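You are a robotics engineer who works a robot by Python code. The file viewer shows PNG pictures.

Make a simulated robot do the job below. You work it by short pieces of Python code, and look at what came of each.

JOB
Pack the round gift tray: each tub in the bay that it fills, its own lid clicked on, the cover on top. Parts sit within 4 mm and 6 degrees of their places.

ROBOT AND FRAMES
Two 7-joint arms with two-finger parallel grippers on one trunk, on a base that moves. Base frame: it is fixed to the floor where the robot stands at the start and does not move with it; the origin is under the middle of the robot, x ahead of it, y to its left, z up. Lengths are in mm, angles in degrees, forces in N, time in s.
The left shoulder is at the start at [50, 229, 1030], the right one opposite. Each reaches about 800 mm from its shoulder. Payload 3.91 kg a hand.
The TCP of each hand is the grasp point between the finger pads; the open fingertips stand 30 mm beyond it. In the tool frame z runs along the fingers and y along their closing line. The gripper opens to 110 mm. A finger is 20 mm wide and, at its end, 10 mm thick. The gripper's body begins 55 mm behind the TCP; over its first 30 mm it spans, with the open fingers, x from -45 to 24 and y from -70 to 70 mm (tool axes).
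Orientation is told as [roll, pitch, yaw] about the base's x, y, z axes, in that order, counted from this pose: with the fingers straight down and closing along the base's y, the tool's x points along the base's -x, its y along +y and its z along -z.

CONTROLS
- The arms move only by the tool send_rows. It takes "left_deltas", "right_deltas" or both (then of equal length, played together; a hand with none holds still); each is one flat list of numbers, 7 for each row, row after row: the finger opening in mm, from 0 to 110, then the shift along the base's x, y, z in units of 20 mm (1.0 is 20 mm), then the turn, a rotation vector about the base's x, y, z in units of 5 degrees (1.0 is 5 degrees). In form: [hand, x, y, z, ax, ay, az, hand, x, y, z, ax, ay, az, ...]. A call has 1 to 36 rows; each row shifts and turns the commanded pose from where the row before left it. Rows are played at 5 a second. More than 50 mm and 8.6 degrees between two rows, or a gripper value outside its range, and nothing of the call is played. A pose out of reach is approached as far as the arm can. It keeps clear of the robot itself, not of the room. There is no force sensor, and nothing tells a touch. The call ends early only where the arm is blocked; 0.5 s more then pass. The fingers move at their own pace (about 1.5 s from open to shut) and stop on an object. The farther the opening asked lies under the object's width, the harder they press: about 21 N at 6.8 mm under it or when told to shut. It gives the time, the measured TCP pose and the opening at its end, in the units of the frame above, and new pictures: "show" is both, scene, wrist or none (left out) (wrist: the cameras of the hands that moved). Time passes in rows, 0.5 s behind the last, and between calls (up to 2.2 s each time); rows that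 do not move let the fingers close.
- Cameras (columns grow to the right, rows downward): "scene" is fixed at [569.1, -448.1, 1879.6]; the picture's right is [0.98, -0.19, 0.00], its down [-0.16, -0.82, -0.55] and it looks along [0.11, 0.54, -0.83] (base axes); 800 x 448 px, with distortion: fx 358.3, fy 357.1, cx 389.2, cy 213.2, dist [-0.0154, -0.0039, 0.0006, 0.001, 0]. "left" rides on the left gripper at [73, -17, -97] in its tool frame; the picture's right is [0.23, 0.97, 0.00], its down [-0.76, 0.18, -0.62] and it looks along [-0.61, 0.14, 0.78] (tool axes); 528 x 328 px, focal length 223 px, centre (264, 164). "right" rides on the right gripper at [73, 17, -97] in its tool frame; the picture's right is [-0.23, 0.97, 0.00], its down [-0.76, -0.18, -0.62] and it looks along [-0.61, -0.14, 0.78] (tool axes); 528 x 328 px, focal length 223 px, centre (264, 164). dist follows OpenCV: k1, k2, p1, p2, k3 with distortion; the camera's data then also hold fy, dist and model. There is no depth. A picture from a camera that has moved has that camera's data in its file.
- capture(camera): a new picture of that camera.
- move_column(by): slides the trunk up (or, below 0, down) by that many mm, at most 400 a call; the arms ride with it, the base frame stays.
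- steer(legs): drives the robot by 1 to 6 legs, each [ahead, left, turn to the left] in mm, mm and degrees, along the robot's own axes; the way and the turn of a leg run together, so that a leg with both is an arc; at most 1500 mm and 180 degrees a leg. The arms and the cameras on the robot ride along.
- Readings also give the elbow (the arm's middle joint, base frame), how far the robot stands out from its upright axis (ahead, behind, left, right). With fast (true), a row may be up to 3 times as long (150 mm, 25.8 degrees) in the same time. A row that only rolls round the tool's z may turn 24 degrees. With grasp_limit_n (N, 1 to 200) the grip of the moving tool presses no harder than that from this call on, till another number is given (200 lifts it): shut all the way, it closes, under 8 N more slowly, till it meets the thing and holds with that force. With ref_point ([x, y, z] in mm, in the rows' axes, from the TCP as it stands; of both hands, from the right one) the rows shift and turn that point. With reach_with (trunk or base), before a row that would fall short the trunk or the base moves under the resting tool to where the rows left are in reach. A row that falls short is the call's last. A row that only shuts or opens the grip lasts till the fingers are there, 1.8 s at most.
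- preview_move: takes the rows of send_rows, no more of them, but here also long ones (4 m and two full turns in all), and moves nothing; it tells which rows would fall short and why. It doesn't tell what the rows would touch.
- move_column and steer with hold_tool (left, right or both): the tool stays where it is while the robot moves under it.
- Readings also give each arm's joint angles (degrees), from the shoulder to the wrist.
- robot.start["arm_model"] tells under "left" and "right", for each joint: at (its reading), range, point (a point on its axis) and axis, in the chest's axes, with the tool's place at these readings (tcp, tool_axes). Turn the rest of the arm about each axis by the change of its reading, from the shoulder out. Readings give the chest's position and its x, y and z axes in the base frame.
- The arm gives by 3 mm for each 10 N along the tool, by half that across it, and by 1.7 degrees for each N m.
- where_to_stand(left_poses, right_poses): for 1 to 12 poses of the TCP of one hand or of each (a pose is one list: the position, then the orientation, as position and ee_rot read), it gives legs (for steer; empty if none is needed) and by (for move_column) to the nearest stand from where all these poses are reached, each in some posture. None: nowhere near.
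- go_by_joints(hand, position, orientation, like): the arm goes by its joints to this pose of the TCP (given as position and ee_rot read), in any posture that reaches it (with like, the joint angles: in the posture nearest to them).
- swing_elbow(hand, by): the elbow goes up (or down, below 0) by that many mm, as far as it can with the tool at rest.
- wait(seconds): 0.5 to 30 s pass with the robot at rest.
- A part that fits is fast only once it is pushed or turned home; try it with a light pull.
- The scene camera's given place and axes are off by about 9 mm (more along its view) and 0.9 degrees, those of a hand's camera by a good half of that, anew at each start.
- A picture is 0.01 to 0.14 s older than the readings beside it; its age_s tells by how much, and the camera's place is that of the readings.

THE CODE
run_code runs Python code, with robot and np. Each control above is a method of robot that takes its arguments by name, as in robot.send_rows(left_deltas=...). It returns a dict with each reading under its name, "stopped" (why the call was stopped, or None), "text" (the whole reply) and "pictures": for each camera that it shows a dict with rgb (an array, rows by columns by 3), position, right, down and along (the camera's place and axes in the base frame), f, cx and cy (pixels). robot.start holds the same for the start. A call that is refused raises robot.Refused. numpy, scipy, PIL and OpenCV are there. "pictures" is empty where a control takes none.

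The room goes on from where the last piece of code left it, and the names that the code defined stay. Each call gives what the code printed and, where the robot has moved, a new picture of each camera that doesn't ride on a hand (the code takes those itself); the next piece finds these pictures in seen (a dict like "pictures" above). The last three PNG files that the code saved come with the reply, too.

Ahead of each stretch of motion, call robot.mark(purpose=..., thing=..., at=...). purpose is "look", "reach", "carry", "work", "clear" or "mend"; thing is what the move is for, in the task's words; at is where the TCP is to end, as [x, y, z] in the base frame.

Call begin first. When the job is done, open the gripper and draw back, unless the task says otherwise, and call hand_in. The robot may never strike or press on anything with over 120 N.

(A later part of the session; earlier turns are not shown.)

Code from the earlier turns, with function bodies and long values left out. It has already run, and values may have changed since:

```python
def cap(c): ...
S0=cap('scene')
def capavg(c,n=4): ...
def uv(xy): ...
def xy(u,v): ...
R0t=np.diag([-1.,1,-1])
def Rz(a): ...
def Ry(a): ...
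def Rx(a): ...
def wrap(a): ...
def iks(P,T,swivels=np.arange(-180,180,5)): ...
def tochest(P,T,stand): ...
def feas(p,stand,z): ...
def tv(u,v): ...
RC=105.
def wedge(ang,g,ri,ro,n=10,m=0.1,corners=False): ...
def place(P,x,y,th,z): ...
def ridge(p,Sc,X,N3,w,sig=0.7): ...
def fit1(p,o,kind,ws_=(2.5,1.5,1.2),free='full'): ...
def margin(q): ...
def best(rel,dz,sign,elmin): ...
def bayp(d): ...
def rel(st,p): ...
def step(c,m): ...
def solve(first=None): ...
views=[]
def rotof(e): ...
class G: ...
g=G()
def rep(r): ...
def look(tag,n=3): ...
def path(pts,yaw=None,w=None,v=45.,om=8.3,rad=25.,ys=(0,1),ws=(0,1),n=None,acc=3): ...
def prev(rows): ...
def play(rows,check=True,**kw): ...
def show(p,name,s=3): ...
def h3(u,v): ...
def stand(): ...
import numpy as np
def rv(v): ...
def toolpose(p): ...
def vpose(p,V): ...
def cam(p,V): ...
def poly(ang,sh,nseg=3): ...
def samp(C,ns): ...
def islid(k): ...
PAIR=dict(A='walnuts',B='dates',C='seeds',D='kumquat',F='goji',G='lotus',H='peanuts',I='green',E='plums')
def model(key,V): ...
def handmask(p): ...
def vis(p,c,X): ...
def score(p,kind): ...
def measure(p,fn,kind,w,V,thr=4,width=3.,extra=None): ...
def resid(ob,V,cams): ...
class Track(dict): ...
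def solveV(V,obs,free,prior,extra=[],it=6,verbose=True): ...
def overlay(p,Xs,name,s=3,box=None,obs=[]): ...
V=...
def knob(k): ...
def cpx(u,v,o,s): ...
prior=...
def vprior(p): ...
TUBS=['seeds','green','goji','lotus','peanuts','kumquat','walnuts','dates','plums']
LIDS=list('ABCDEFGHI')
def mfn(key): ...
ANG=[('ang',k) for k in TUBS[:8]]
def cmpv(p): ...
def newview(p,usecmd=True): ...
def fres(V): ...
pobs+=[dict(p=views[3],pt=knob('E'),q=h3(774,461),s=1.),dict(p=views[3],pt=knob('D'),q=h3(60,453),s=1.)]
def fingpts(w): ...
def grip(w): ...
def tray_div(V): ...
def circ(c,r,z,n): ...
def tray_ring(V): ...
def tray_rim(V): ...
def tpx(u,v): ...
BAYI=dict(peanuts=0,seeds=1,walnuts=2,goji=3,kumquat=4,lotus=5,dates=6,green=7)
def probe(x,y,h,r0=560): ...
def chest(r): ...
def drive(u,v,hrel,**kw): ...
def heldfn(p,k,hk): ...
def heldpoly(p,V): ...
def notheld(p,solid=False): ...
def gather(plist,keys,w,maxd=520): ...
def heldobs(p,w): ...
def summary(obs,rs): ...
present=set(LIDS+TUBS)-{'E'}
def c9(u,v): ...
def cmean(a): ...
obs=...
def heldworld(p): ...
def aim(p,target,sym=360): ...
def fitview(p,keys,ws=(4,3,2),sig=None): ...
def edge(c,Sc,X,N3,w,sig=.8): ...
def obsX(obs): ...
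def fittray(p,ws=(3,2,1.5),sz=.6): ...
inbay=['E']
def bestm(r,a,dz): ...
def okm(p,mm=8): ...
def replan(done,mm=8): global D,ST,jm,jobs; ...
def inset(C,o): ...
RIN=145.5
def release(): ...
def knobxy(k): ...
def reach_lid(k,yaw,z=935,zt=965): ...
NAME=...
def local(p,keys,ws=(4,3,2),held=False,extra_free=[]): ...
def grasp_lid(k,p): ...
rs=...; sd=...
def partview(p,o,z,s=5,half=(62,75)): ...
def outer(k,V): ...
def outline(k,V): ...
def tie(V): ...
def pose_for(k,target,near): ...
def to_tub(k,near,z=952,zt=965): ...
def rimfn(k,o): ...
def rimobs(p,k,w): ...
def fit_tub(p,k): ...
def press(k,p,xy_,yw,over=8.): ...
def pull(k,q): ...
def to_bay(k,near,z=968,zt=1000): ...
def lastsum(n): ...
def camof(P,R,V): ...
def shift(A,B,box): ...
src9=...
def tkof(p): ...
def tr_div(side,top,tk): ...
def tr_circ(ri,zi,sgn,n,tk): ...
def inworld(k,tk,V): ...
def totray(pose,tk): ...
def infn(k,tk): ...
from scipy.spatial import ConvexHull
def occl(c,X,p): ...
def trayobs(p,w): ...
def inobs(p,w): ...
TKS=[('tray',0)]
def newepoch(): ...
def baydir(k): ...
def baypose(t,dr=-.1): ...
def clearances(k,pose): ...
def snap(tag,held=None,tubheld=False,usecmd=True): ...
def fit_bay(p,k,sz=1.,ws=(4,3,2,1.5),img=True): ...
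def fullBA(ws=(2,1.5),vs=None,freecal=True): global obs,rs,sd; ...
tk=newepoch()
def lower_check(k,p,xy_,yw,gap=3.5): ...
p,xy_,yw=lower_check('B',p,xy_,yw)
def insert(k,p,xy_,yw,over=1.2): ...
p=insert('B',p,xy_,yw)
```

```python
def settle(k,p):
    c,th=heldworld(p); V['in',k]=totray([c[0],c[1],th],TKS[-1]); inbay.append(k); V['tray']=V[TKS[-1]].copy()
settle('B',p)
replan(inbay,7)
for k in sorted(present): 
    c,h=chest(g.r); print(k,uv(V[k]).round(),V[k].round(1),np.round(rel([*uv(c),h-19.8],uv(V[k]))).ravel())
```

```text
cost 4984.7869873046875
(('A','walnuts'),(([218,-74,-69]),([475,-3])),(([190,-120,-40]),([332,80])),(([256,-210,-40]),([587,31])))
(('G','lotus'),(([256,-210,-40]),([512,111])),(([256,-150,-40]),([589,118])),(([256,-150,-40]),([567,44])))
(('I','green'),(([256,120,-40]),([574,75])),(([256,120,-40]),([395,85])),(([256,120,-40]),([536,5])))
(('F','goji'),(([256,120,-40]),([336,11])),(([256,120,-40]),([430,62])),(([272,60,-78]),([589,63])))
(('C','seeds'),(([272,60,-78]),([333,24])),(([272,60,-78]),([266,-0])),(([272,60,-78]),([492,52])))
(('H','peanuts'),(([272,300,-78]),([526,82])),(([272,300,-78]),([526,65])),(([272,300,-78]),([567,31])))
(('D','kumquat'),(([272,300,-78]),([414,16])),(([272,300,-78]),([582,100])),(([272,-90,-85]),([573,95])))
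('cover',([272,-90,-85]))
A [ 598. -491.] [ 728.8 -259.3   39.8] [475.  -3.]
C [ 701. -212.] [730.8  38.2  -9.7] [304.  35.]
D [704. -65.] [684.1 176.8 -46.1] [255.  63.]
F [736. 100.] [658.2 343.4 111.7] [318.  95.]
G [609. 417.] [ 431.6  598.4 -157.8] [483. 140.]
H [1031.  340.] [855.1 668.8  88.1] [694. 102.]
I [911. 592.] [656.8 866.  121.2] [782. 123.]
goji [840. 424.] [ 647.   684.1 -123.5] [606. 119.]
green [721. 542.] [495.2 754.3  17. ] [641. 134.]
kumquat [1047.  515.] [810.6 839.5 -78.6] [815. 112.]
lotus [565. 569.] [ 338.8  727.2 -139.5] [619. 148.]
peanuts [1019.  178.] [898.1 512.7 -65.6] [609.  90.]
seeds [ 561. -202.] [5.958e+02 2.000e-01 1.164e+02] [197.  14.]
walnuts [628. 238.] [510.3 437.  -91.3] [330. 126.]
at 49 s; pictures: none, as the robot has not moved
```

```python
replan(inbay,10)
t=knobxy('A')
for yw in [250,200,160,130]: print(yw,prev(path([[g.P[0],g.P[1],965],[*t,965],[*t,890]],yaw=yw)))
```

```text
cost 5051.76025390625
(('I','green'),(([190,210,-50]),([582,78])),(([190,210,-50]),([393,85])),(([256,300,-60]),([578,14])))
(('D','kumquat'),(([256,300,-60]),([491,-3])),(([256,300,-60]),([586,74])),(([272,90,-78]),([572,67])))
(('C','seeds'),(([272,90,-78]),([358,21])),(([272,90,-78]),([295,-1])),(([272,90,-78]),([506,49])))
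(('H','peanuts'),(([272,90,-78]),([582,104])),(([272,90,-78]),([520,88])),(([272,90,-78]),([438,50])))
(('A','walnuts'),(([272,90,-78]),([587,-3])),(([190,-60,-40]),([296,72])),(([256,-240,-40]),([583,34])))
(('G','lotus'),(([256,-240,-40]),([540,112])),(([256,-150,-40]),([589,118])),(([256,-150,-40]),([567,44])))
(('F','goji'),(([256,-150,-40]),([313,60])),(([256,-150,-40]),([587,87])),(([264,-180,-70]),([581,75])))
('cover',([264,-180,-70]))
250 every row is in reach
200 every row is in reach
160 every row is in reach
130 every row is in reach
at 49 s; pictures: scene
```

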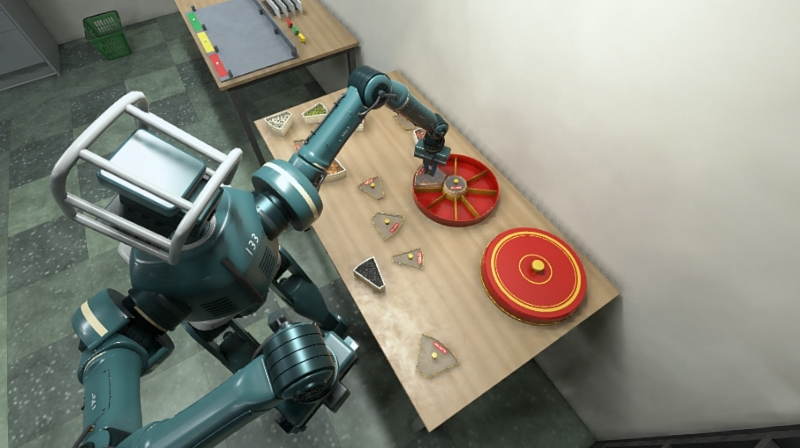

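```python
def go_lid(k,phi,near=None,rel=True,zt=965):
    yw=V[k][2]+phi; near=g.yaw if near is None else near; yw=near+wrap(yw-near)
    t=knobxy(k)-g.off; rows=path([[g.P[0],g.P[1],max(zt,g.P[2])],[*t,zt],[*t,935]] if g.P[2]<zt-5 else [[*t,zt],[*t,935]],yaw=yw,rad=16 if g.P[2]<945 else 30,w=32,ws=None,ys=(.1,1))
    tx=prev(rows)
    if 'every row' not in tx: print(tx); return None
    if rel:
        robot.mark(purpose='clear',thing='tub in its bay',at=list(g.P)); play(grip(32),check=False); newepoch()
    robot.mark(purpose='reach',thing='lid of the %s tub'%NAME[PAIR[k]],at=[t[0],t[1],890])
    if not play(rows,check=False): return None
    p=snap(k+'1'); ob=local(p,[k],ws=(5,4,3,2)); overlay(p,obsX(ob)+[knob(k)(V)],'a.png',3); return p
g.off=np.array([-1.5,-.5])
p=go_lid('A',180)
```

```text
t 50.1 pos [860.9 331.1 930.6] rot [0.2, 0.0, -126.4] w 32.3 err [-2.6 -0.1  0.8] [-0.12 -0.16  0.08] stop None
   q [-7.2, 123.9, -68.0, 84.3, -16.8, 41.2, 38.1] elbow [655.8, 269.1, 1332.8] base [228.3, 4.2, -49.5] chest z 1178.0
t 56.4 pos [ 724.5 -262.2  934.7] rot [0.1, 0.1, -140.3] w 32.4 err [-3.1 -1.1 -0.3] [-0.01 -0.14 -0.05] stop None
   q [78.1, 37.9, -81.7, 84.6, -99.6, 90.1, 135.2] elbow [732.1, 35.4, 1124.2] base [228.2, 4.2, -49.5] chest z 1174.2
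[(22, 'A', 39, 0.1)]
22 A1 fit-cmd [-1.69 -1.56 -1.16] [ 0.01 -0.06 -0.  ]  read-cmd [-3.39 -2.97 -0.94] [-0.01 -0.12 -0.  ]
A [ 729.76 -258.26   39.96]
at 56 s; pictures: scene, a.png
```

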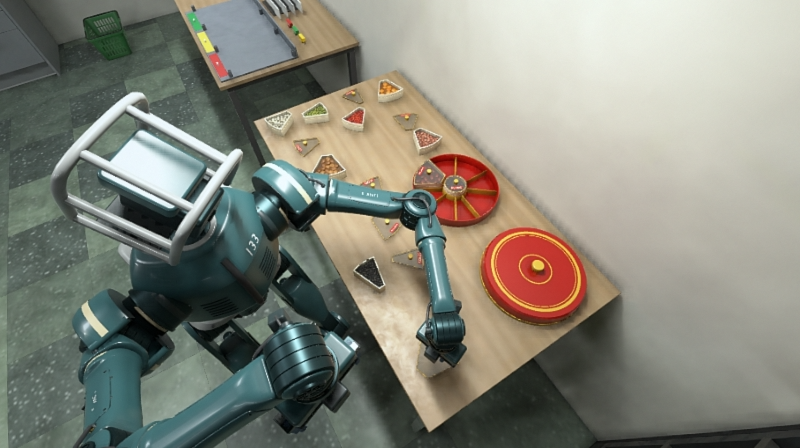

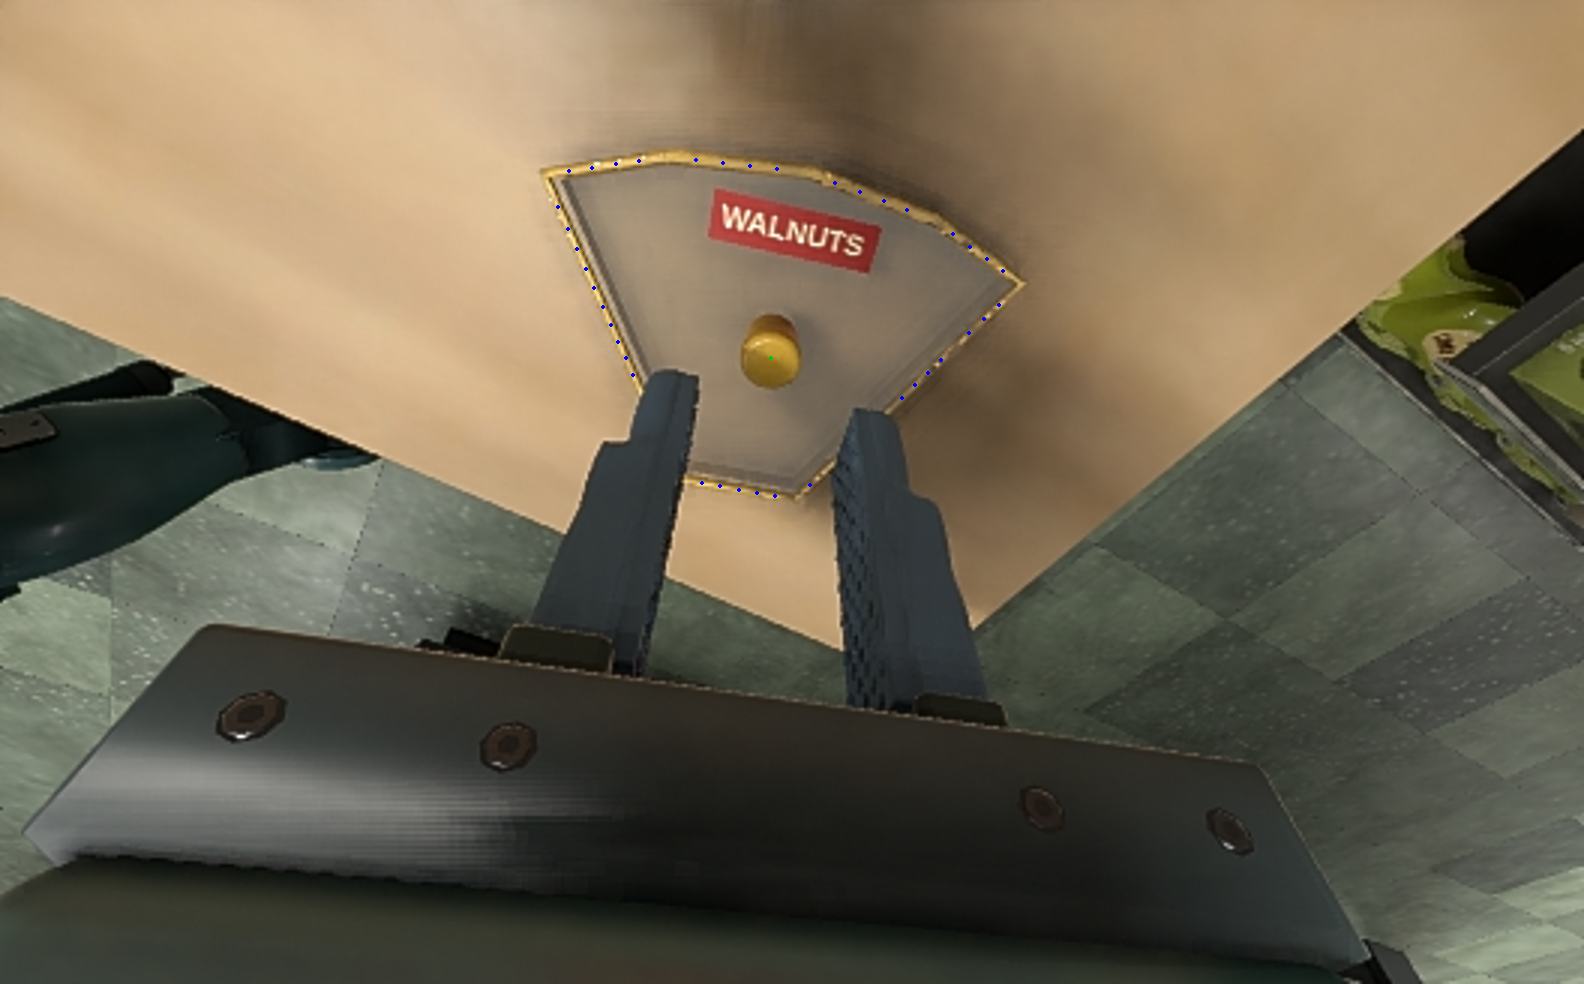

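```python
q,ob=grasp_lid('A',p)
overlay(q,obsX(ob),'b.png',5,(130,0,400,230))
if 13<g.r['left_width']<15.5:
    robot.mark(purpose='carry',thing='lid of the walnuts tub',at=[V['walnuts'][0],V['walnuts'][1],925])
    play(path([[g.P[0],g.P[1],965]],v=30,acc=2))
    drive(150,-20,-45)
```

```text
shift [1.14 2.09]
t 58.3 pos [ 725.7 -259.8  889.7] rot [0.1, 0.1, -140.3] w 14.3 err [-3.  -0.8 -0.3] [-0.01 -0.14 -0.05] stop None
   q [74.1, 37.7, -83.1, 83.3, -102.3, 85.6, 134.4] elbow [730.4, 41.8, 1105.5] base [228.2, 4.2, -49.5] chest z 1174.2
[(23, 'hA', 37, 0.1)]
23 A2 fit-cmd [-1.3  -0.52  0.23] [-0.02 -0.05 -0.01]  read-cmd [-3.26 -1.29  0.56] [-0.05 -0.16 -0.02]
hA [-2.7700e+00 -3.0000e-01 -3.1360e+01 -1.7976e+02 -5.0000e-02 -8.0000e-02]
t 59.7 pos [ 724.8 -257.4  967. ] rot [0.1, 0.1, -140.3] w 14.3 err [-3.9  1.6  2. ] [-0.01 -0.14 -0.05] stop None
   q [80.7, 39.0, -79.6, 86.4, -97.6, 94.0, 135.7] elbow [737.7, 42.5, 1137.3] base [228.2, 4.2, -49.5] chest z 1174.2
leg [-82.8 -28.1  24.2] max u on the way 212
t 61.4 pos [708.1  -8.4 965.8] rot [0.1, 0.2, -116.4] w 14.3 err [-3.5 -1.4 -1.4] [ 0.13 -0.18 -0.08] stop None
   q [80.7, 38.9, -79.6, 86.3, -97.7, 94.0, 135.5] elbow [595.8, 272.2, 1137.5] base [150.6, 32.5, -25.5] chest z 1176.4
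   stand [151.  -20.9] -45.3 stands out [578.0, 295.0, 476.0, 343.0]
at 61 s; pictures: scene, b.png
```

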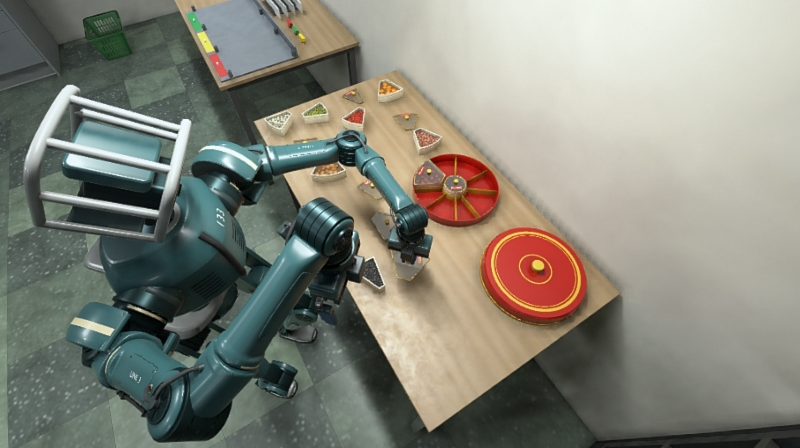

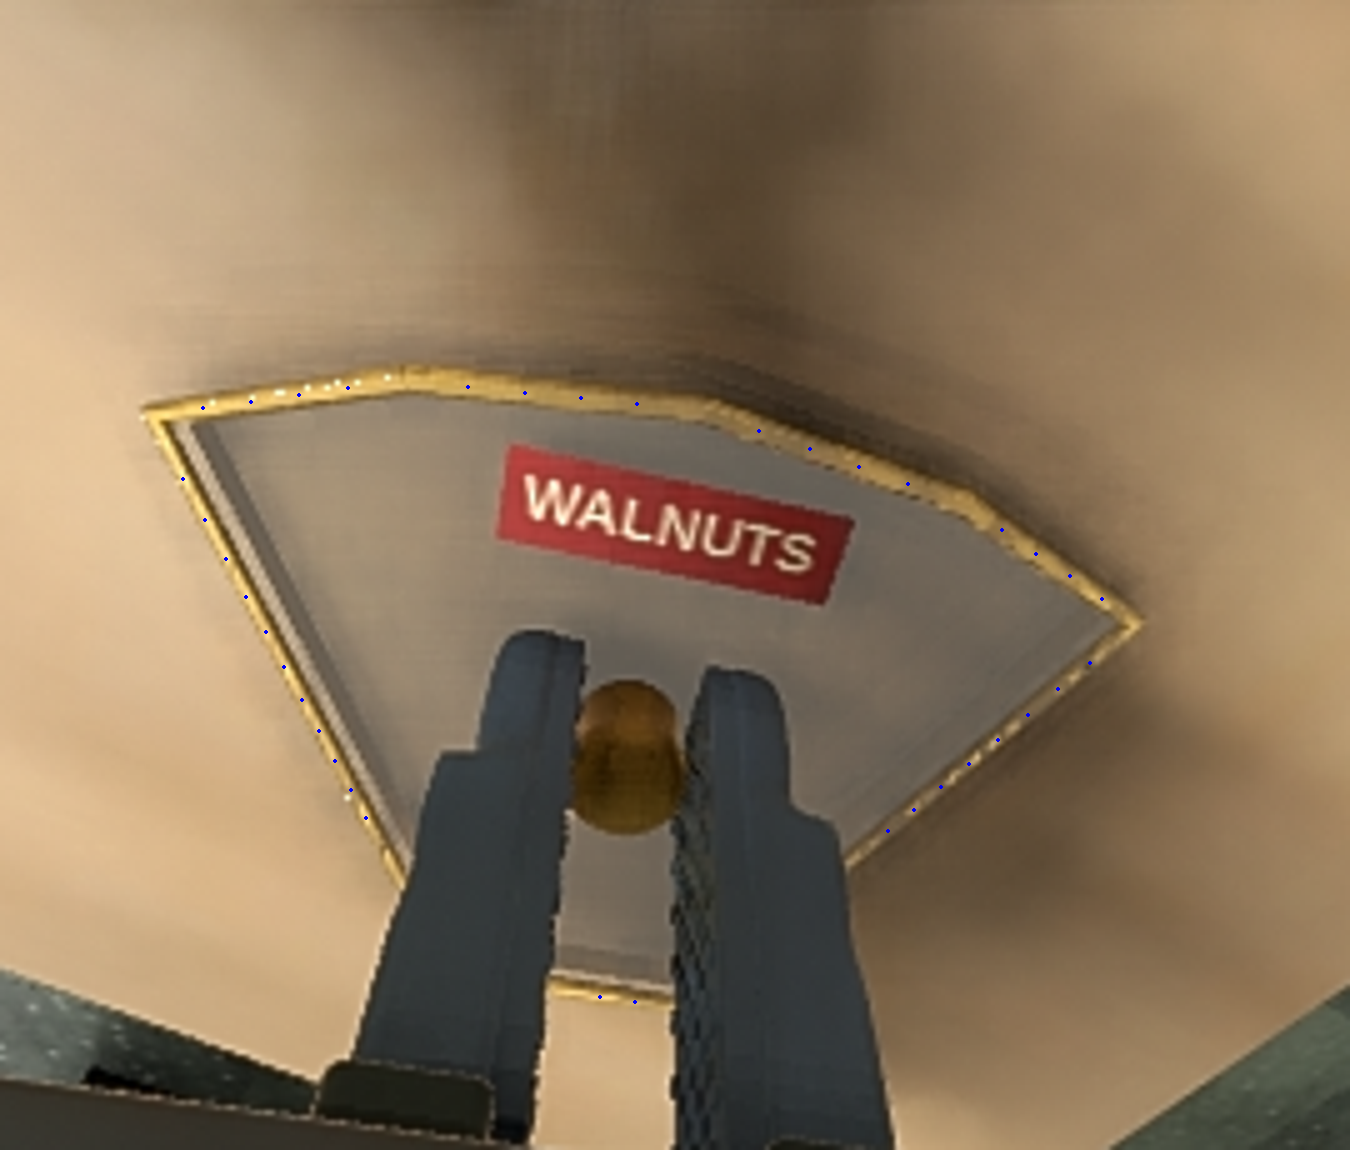

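```python
g.P=g.P+[-2.8,-1.0,0]; g.off=np.zeros(2)
def to_tub(k,near,z=952,zt=965,via=[]):
    t,yw=pose_for(k,V[PAIR[k]],near); t=t-g.off
    robot.mark(purpose='carry',thing='lid of the %s tub'%NAME[PAIR[k]],at=[t[0],t[1],925])
    up=[[g.P[0],g.P[1],zt]] if g.P[2]<zt-5 else []
    if not play(path(up+[[*a,zt] for a in via]+[[*t,zt],[*t,z]],yaw=yw,rad=45,ys=(.12 if up else 0,.95))): return None,None,None
    p=snap(k+'3',(k,'h'+k)); local(p,[PAIR[k]],held=True,ws=(5,4,3))
    return (p,)+tuple(fit_tub(p,k))
p,xy_,yw=to_tub('A',89)
```

```text
t 66.0 pos [508.4 440.3 951.8] rot [0.3, 0.2, 88.4] w 14.3 err [-1.7  0.5 -0.2] [-0.19  0.31 -0.04] stop None
   q [75.4, 131.6, -91.6, 125.7, -89.2, 74.3, -72.2] elbow [229.3, 520.6, 1222.2] base [150.4, 32.6, -25.5] chest z 1176.4
[(24, 'G', 13, 0.09), (24, 'walnuts', 35, 0.09), (24, 'hA', 35, 0.28)]
24 A3 fit-cmd [-1.08  0.23  0.46] [-0.06  0.1   0.02]  read-cmd [-2.09  1.16  0.28] [-0.18  0.29  0.01]
walnuts [510.29 437.35 -91.2 ]
[(24, 'G', 13, 0.09), (24, 'walnuts', 35, 0.1), (24, 'hA', 35, 0.4), (24, 'walnutsout', 34, 0.11), (24, 'walnutsin', 45, 0.09)]
24 A3 fit-cmd [-1.09  0.25  0.57] [-0.06  0.1   0.02]  read-cmd [-2.09  1.16  0.28] [-0.18  0.29  0.01]
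[510.41 437.36 -91.23] [0.48 0.52 0.18] [-2.9500e+00 -4.0000e-01 -3.0930e+01 -1.7996e+02 -6.0000e-02 -1.4000e-01] [0.06 3.12]
shift [1.15 0.33] turn 0.27
at 66 s; pictures: scene, a.png
```

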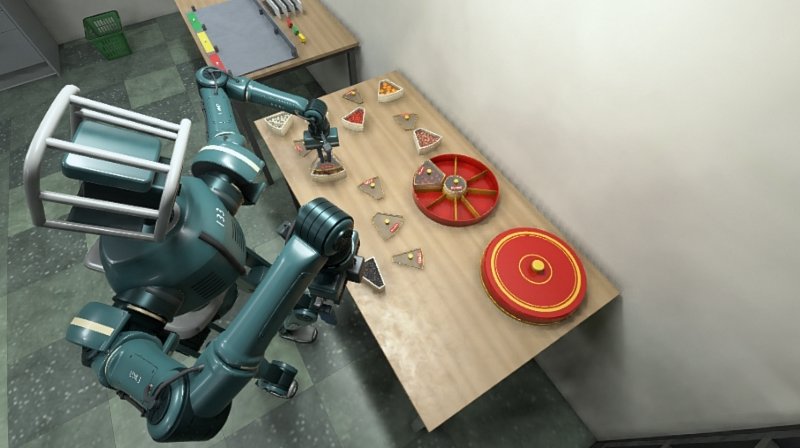

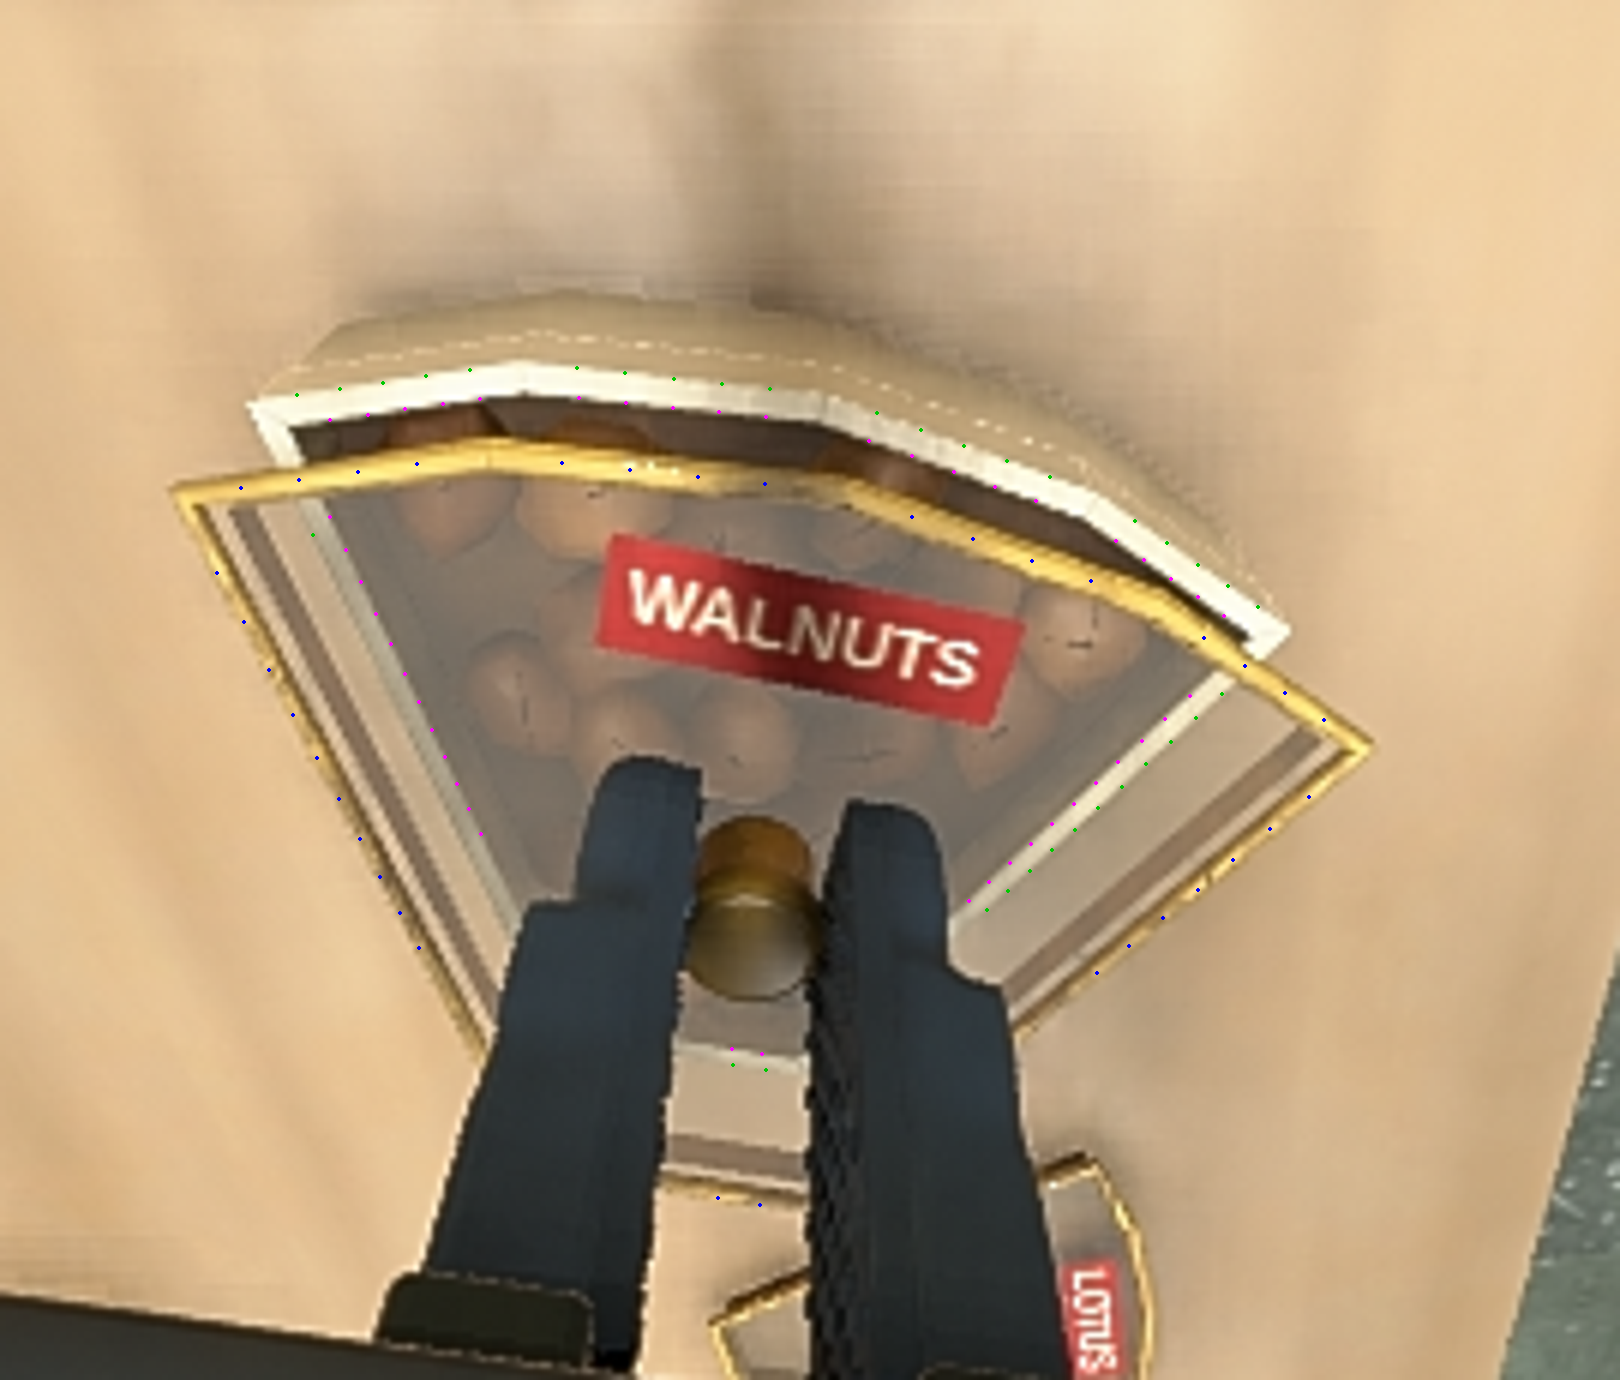

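```python
def heldjoint(k):
    hk='h'+k; vs=[q for q in views if q.get('held')==(k,hk) and not q.get('tubheld')]
    ob=sum([heldobs(q,1.5) for q in vs],[]); sd,rs=solveV(V,ob,[hk],prior); summary(ob,rs); print(hk,V[hk].round(2))
heldjoint('A'); xy_,yw=aim(p,V['walnuts'])
q=press('A',p,xy_,yw)
if abs(heldworld(q)[0][2]-895)<1.5: p=pull('A',q)
```

```text
[(23, 'hA', 37, 0.13), (24, 'hA', 35, 0.25)]
hA [-2.8000e+00 -3.2000e-01 -3.1260e+01 -1.7988e+02 -8.0000e-02 -1.7000e-01]
shift [1.24 0.18] turn 0.19
t 67.8 pos [508.6 439.9 926.2] rot [-0.3, -0.1, 88.6] w 14.3 err [-2.7 -0.1  8.5] [ 0.09 -0.3  -0.03] stop None
   q [74.6, 129.5, -96.9, 124.4, -92.5, 68.8, -71.2] elbow [240.6, 520.9, 1219.4] base [150.4, 32.6, -25.5] chest z 1176.3
[]
25 A4 fit-cmd [-2.82  1.18  8.35] [ 0.02 -0.2  -0.04]  read-cmd [-2.82  1.18  8.35] [ 0.02 -0.2  -0.04]
lid at [508.84 438.34 894.78] -91.29 tub was [510.41 437.36 -91.23]
t 69.2 pos [509.5 441.5 954.2] rot [0.3, 0.1, 88.4] w 14.3 err [-1.8  1.5 -0.8] [-0.09  0.3  -0.23] stop None
   q [74.3, 131.8, -90.1, 125.6, -88.1, 74.5, -72.5] elbow [230.9, 515.3, 1225.1] base [150.4, 32.6, -25.5] chest z 1173.3
held now [-2.8100e+00 -3.2000e-01 -2.9350e+01 -1.7997e+02 -4.0000e-02 -1.9000e-01] was [-2.8000e+00 -3.2000e-01 -3.1260e+01 -1.7988e+02 -8.0000e-02 -1.7000e-01]
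at 69 s; pictures: scene, a.png
```

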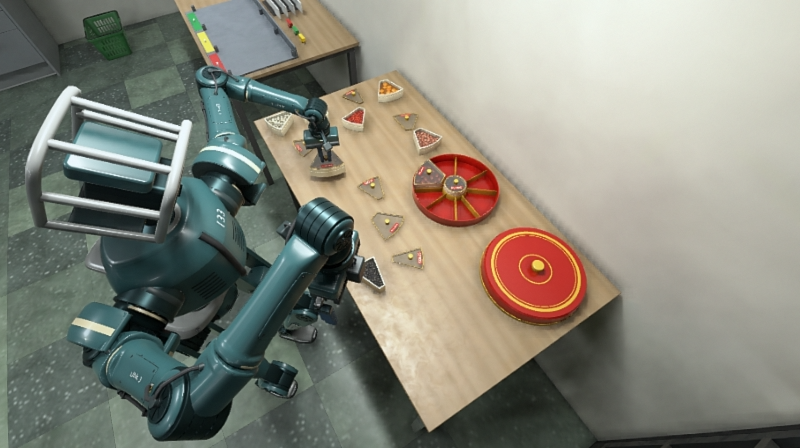

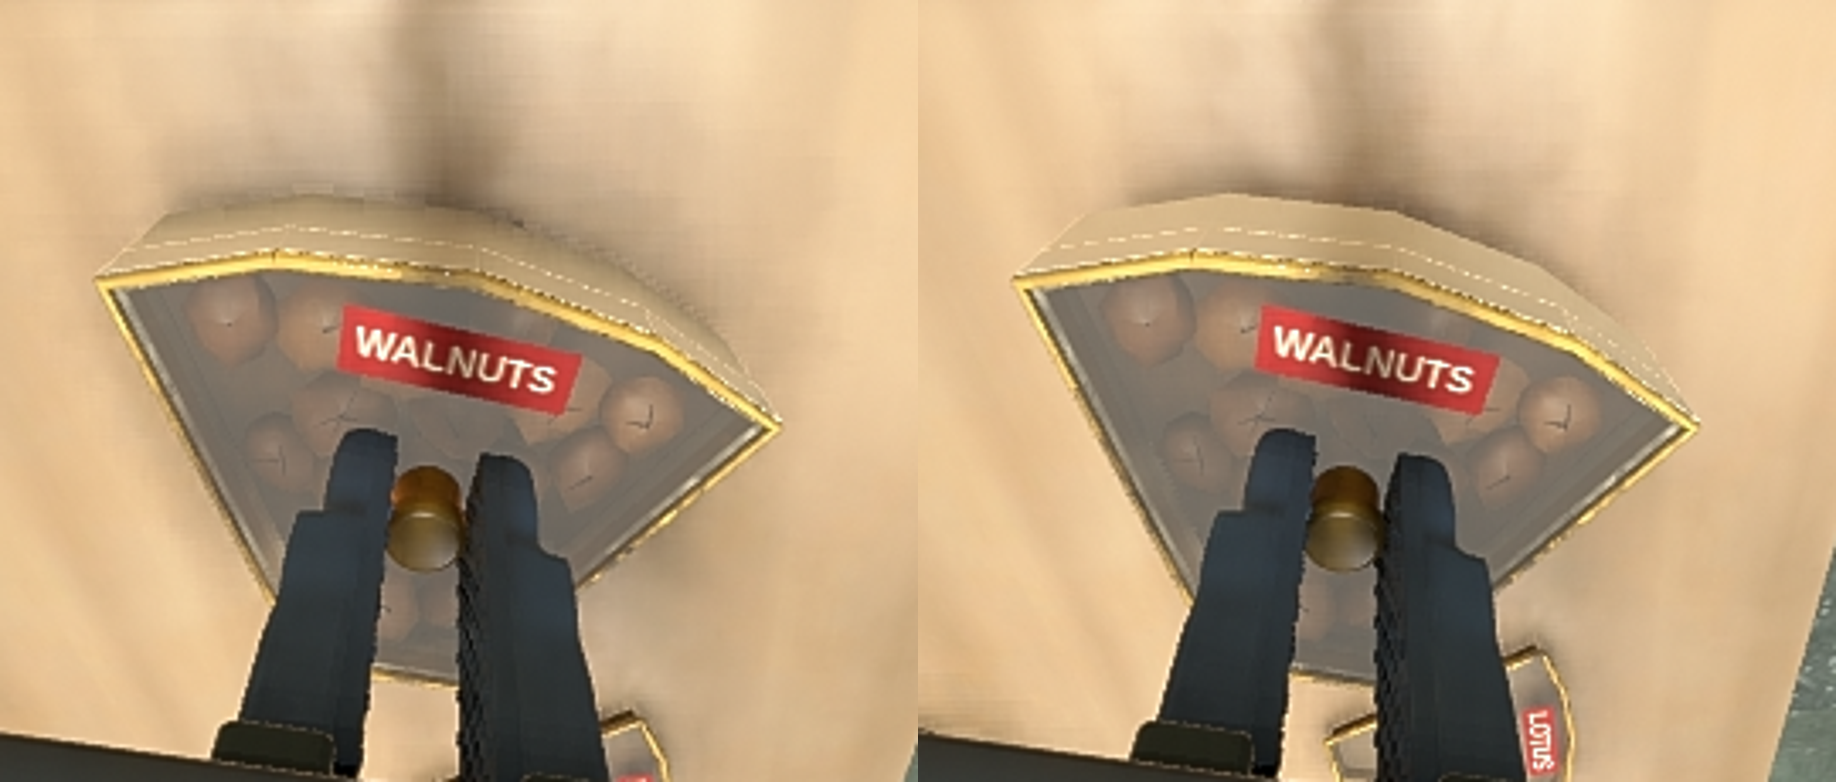

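```python
src10='''
def labfn(p,k,hk):
    def fn(V):
        x0,x1,hw,dz=V['lab']; C=np.array([[x0,hw],[x1,hw],[x1,-hw],[x0,-hw]]); P,N=samp(C,[3,12,3,12]); h=V[hk]; P=P+[V['labx',k][0],0]
        Rh=Rx(h[4])@Ry(h[5])@Rz(h[3]); Pt,R=vpose(p,V); Rw=R@R0t
        return (np.c_[P,np.full(len(P),dz)]@Rh.T+h[:3])@Rw.T+Pt, np.c_[N,np.zeros(len(N))]@(Rw@Rh).T
    return fn
def heldobs(p,w):
    k,hk=p['held']; out=[]; ob=measure(p,heldfn(p,k,hk),'gold',w,V,thr=4,width=2.2)
    if ob: ob['k']=hk; ob['s']=.8; out.append(ob)
    if k!='E':
        c=cam(p,V); fn=labfn(p,k,hk); X,N=fn(V); ok=vis(p,c,X); I=p['rgb'].astype(float)
        if ok.sum()>5:
            q,n,st=edge(c,I[...,0]-I[...,1],X[ok],N[ok],max(w,2)); gd=st>12
            if gd.sum()>5: out.append(dict(p=p,fn=fn,idx=np.where(ok)[0][gd],q=q[gd],n=n[gd],k='lab',s=.5))
    return out
'''
exec(src10); open('lib.py','a').write(src10)
V['lab']=np.array([18.5,29.5,21,0.]); prior['lab']=(V['lab'].copy(),np.array([3,3,3,.3]))
for k in 'ABCDFGHI': V['labx',k]=np.zeros(1); prior['labx',k]=(0,.01 if k=='B' else 1.)
vsB=[q for q in views if q.get('held') in(('B','hB'),('B','tB')) and q['tag']!='B4']; vsA=[views[23],views[24]]
for w in (4,3,2):
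    ob=sum([heldobs(q,w) for q in vsB+vsA],[]); sd,rs=solveV(V,ob,['lab',('labx','A'),'hA','hB','tB'],prior)
summary(ob,rs); print(V['lab'].round(2),V['labx','A'],V['hA'].round(2),V['hB'].round(2),V['tB'].round(2))
np.set_printoptions(suppress=True)
for i in (23,24,25,26):
    W=dict(V); V0=V['hA'].copy()
    for w in (4,3,2):
        ob=heldobs(views[i],w); sd,rs=solveV(V,ob,['hA'],{'hA':(V0,np.array([2,2,2,2,1,1.]))})
    print(i,V['hA'].round(2),sd['hA'].round(2)); summary(ob,rs)
    if i==26: overlay(views[i],obsX(ob),'a.png',6,(130,30,400,230))
    V['hA']=V0
```

```text
[(15, 'hB', 35, 0.11), (15, 'lab', 24, 0.19), (16, 'hB', 34, 0.15), (16, 'lab', 24, 0.1), (18, 'tB', 37, 0.2), (18, 'lab', 24, 0.1), (19, 'tB', 35, 0.1), (19, 'lab', 24, 0.1), (20, 'tB', 35, 0.1), (20, 'lab', 24, 0.1), (21, 'tB', 37, 0.2), (21, 'lab', 24, 0.1), (23, 'hA', 37, 0.18), (23, 'lab', 30, 0.09), (24, 'hA', 34, 0.2), (24, 'lab', 30, 0.1)]
[18.14 30.05 20.98  0.12] [0.07706438] [-2.8000e+00 -2.1000e-01 -3.1280e+01 -1.7998e+02 -2.3000e-01 -1.4000e-01] [-4.000e-01 -5.160e+00 -3.106e+01 -8.996e+01 -3.000e-02 -0.000e+00] [ -0.4   -5.18 -30.75 -90.04  -0.16  -0.11]
23 [  -2.7    -0.19  -31.45 -179.97   -0.43   -0.26] [0.17 0.12 0.29 0.22 0.36 0.43]
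[(23, 'hA', 37, 0.11), (23, 'lab', 30, 0.03)]
24 [  -2.83   -0.23  -31.01 -180.18   -0.54   -0.65] [0.17 0.12 0.31 0.23 0.39 0.48]
[(24, 'hA', 35, 0.35), (24, 'lab', 30, 0.09)]
25 [  -2.82   -0.15  -29.62 -180.09   -0.23   -0.59] [0.17 0.12 0.29 0.22 0.37 0.44]
[(25, 'hA', 37, 0.21), (25, 'lab', 30, 0.1)]
26 [  -2.85   -0.21  -29.41 -180.11   -0.36   -0.82] [0.17 0.12 0.3  0.23 0.38 0.44]
[(26, 'hA', 36, 0.3), (26, 'lab', 30, 0.09)]
at 69 s; pictures: a.png
```

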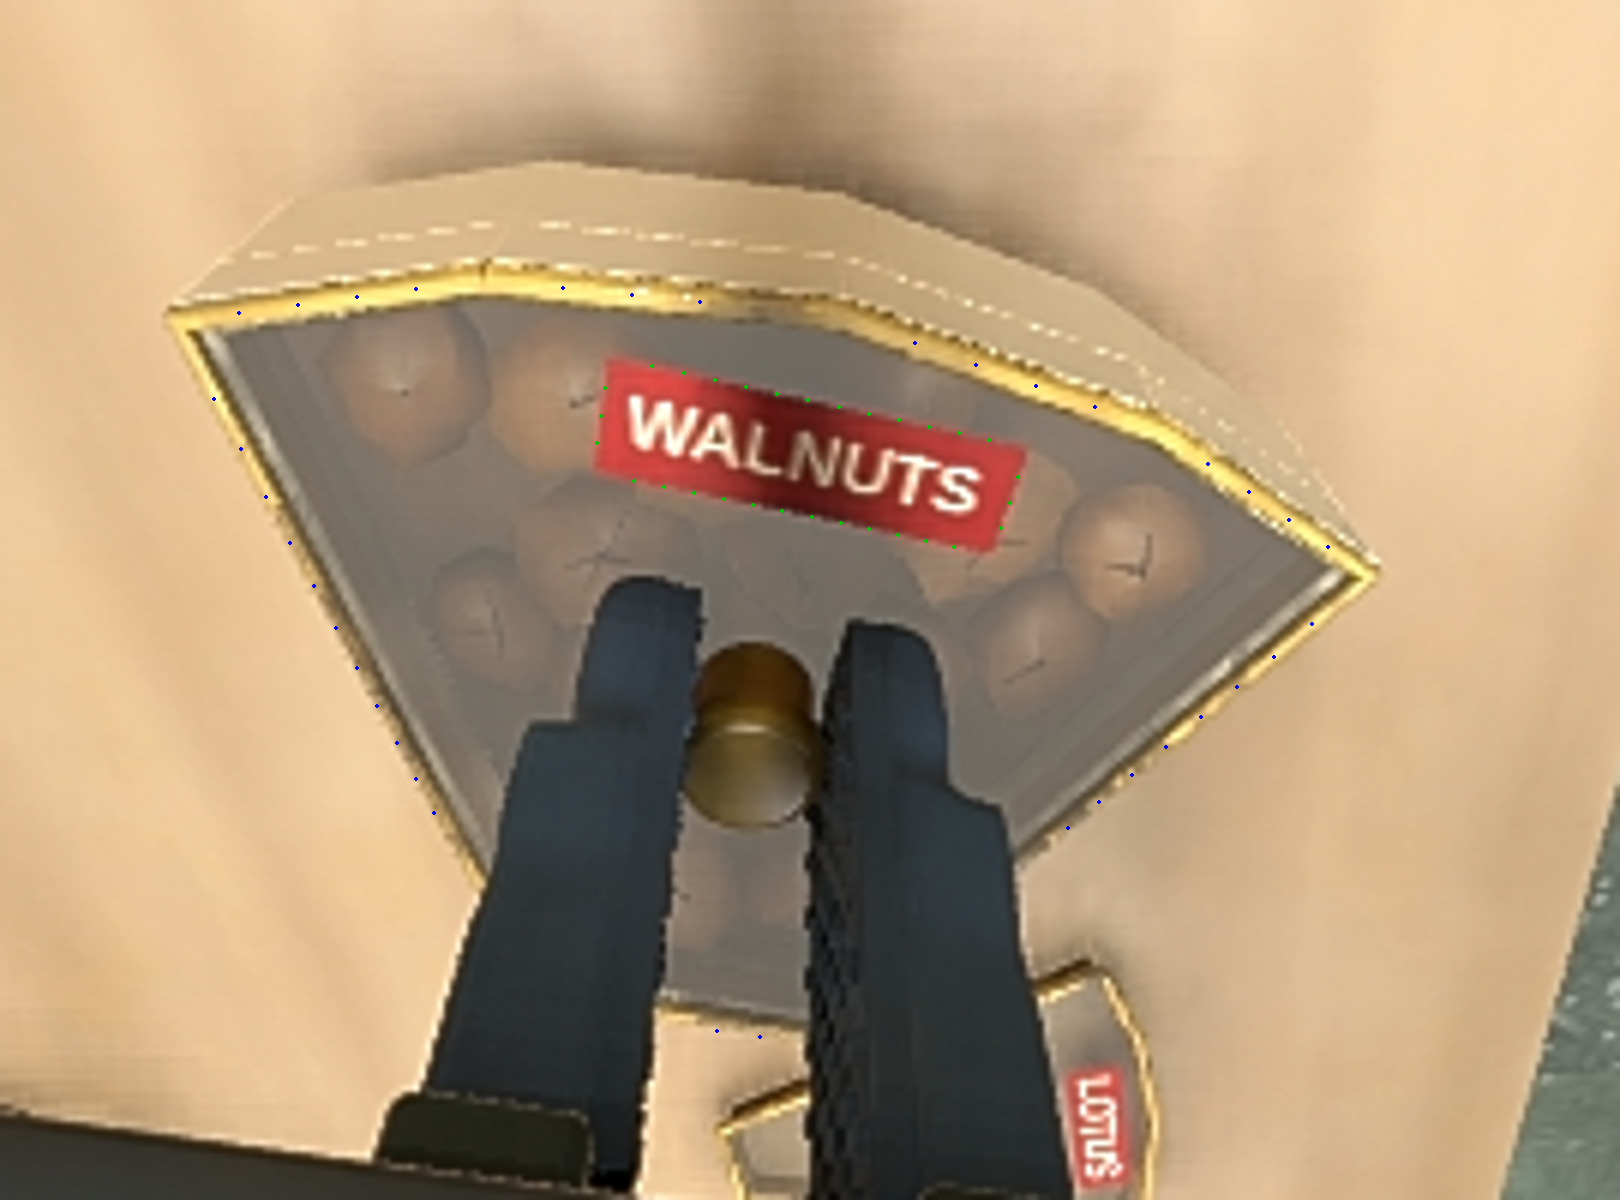

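```python
def setheld(k,zmax=-30.0):
    p=views[-1]; tk_='t'+k; V[tk_]=V['h'+k].copy(); p['held']=(k,tk_); pr={tk_:(V['h'+k].copy(),np.array([.5,.5,1.,.5,.2,.2]))}
    for w in (3,2): solveV(V,heldobs(p,w),[tk_],pr)
    if V[tk_][2]>zmax:
        pr[tk_][0][2]=zmax; pr[tk_][1][2]=.05; solveV(V,heldobs(p,2),[tk_],pr)
    prior[tk_]=(V[tk_].copy(),np.array([.5,.5,.3,.5,.2,.2])); print(tk_,V[tk_].round(2))
def pose_for(k,target,near,hk=None):
    h=V[hk or 'h'+k]; yw=near+wrap(target[2]-h[3]-near); return np.array(target[:2])-Rz(yw)[:2,:2]@h[:2],yw
def to_bay(k,near,z=968,zt=1000,via=[]):
    t,yw=pose_for(k,baypose(PAIR[k]),near,'t'+k); t=t-g.off
    robot.mark(purpose='carry',thing='%s tub with its lid'%NAME[PAIR[k]],at=[t[0],t[1],930])
    up=[[g.P[0],g.P[1],zt]] if g.P[2]<zt-5 else []
    if not play(path(up+[[*a,zt] for a in via]+[[*t,zt],[*t,z]],yaw=yw,rad=22,ys=(.1 if up else 0,.82))): return None
    return snap(k+'6',(k,'t'+k),True)
def lift_drive(k,st,z=1000):
    b=baypose(PAIR[k]); robot.mark(purpose='carry',thing='%s tub with its lid'%NAME[PAIR[k]],at=[b[0],b[1],930])
    play(path([[g.P[0],g.P[1],z]],v=25,acc=2)); drive(*st); resync()
def resync():
    p=cap('left'); p['P']=np.array(g.r['left_position']); p['R']=rotof(g.r['left_ee_rot']); P,R=toolpose(p); d=.6*(P-g.P); d[2]*=.5; g.P=g.P+d; print('resync',d.round(2))
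setheld('A')
lift_drive('A',(270,78,-78))
```

```text
tA [  -2.71   -0.17  -29.99 -180.05   -0.22   -0.24]
t 70.7 pos [511.6 440.7 999.5] rot [0.3, 0.1, 88.5] w 14.3 err [ 0.3  0.7 -0.5] [-0.09  0.3  -0.13] stop None
   q [73.7, 133.4, -82.1, 125.8, -83.1, 80.3, -73.3] elbow [223.8, 512.4, 1242.4] base [150.4, 32.6, -25.5] chest z 1180.3
leg [-31.3 153.8 -32.7] max u on the way 270
t 72.8 pos [753.3 315.7 999.8] rot [0.3, 0.1, 55.9] w 14.3 err [ 1.   1.  -1.2] [ 0.09  0.3  -0.1 ] stop None
   q [73.6, 133.3, -82.2, 125.8, -83.2, 80.2, -73.3] elbow [551.4, 532.7, 1239.2] base [228.0, 163.0, -58.3] chest z 1181.3
   stand [269.8  78.9] -77.91 stands out [486.0, 295.0, 573.0, 345.0]
resync [ 0.61  0.72 -0.35]
at 73 s; pictures: scene
```

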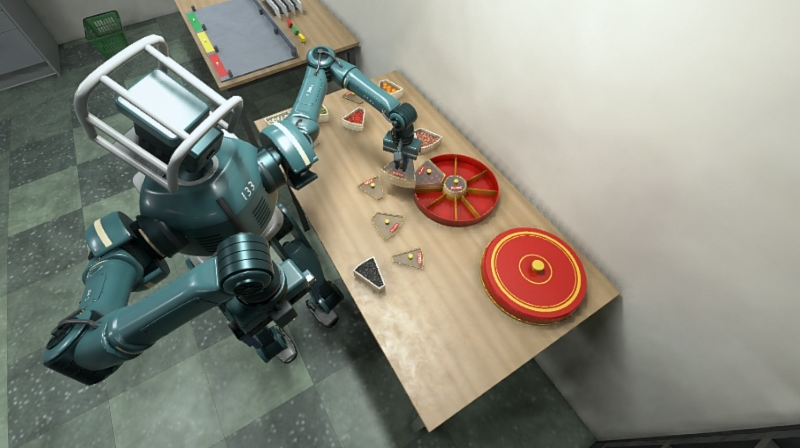

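```python
p=to_bay('A',135)
xy_,yw=fit_bay(p,'A',ws=(6,4,3,2,1.5))
```

```text
t 76.3 pos [1014.7  198.3  966.3] rot [-0.1, 0.1, 134.7] w 14.3 err [ 0.5 -0.8 -1.7] [-0.   -0.14 -0.14] stop None
   q [68.3, 77.8, -64.6, 51.4, -96.1, 90.2, -14.7] elbow [746.2, 335.0, 1160.0] base [228.2, 163.3, -58.3] chest z 1179.4
[(27, 'dT+', 20, 0.2), (27, 'dT-', 8, 0.2), (27, 'wT', 51, 0.1), (27, 'wB', 13, 0.1), (27, 'inE', 4, 0.1), (27, 'tA', 37, 0.2), (27, 'lab', 30, 0.1)]
27 A6 fit-cmd [ 0.11  0.02 -1.25] [-0.01 -0.04 -0.08]  read-cmd [-0.56 -0.69 -0.82] [-0.02 -0.11 -0.13]
tray [941.4  270.91  -0.23] held [  -2.69   -0.13  -30.02 -180.08   -0.2    -0.22]
lid at [1016.32  197.3   936.73] -45.32 bay [1015.38  196.53  -45.15] {'left': array([-0.29,  0.04]), 'right': array([1.91, 2.13]), 'wall': array([0.33, 0.38, 0.73, 1.08, 1.64])}
shift [-0.95 -0.77] turn 0.16
at 76 s; pictures: scene, a.png
```

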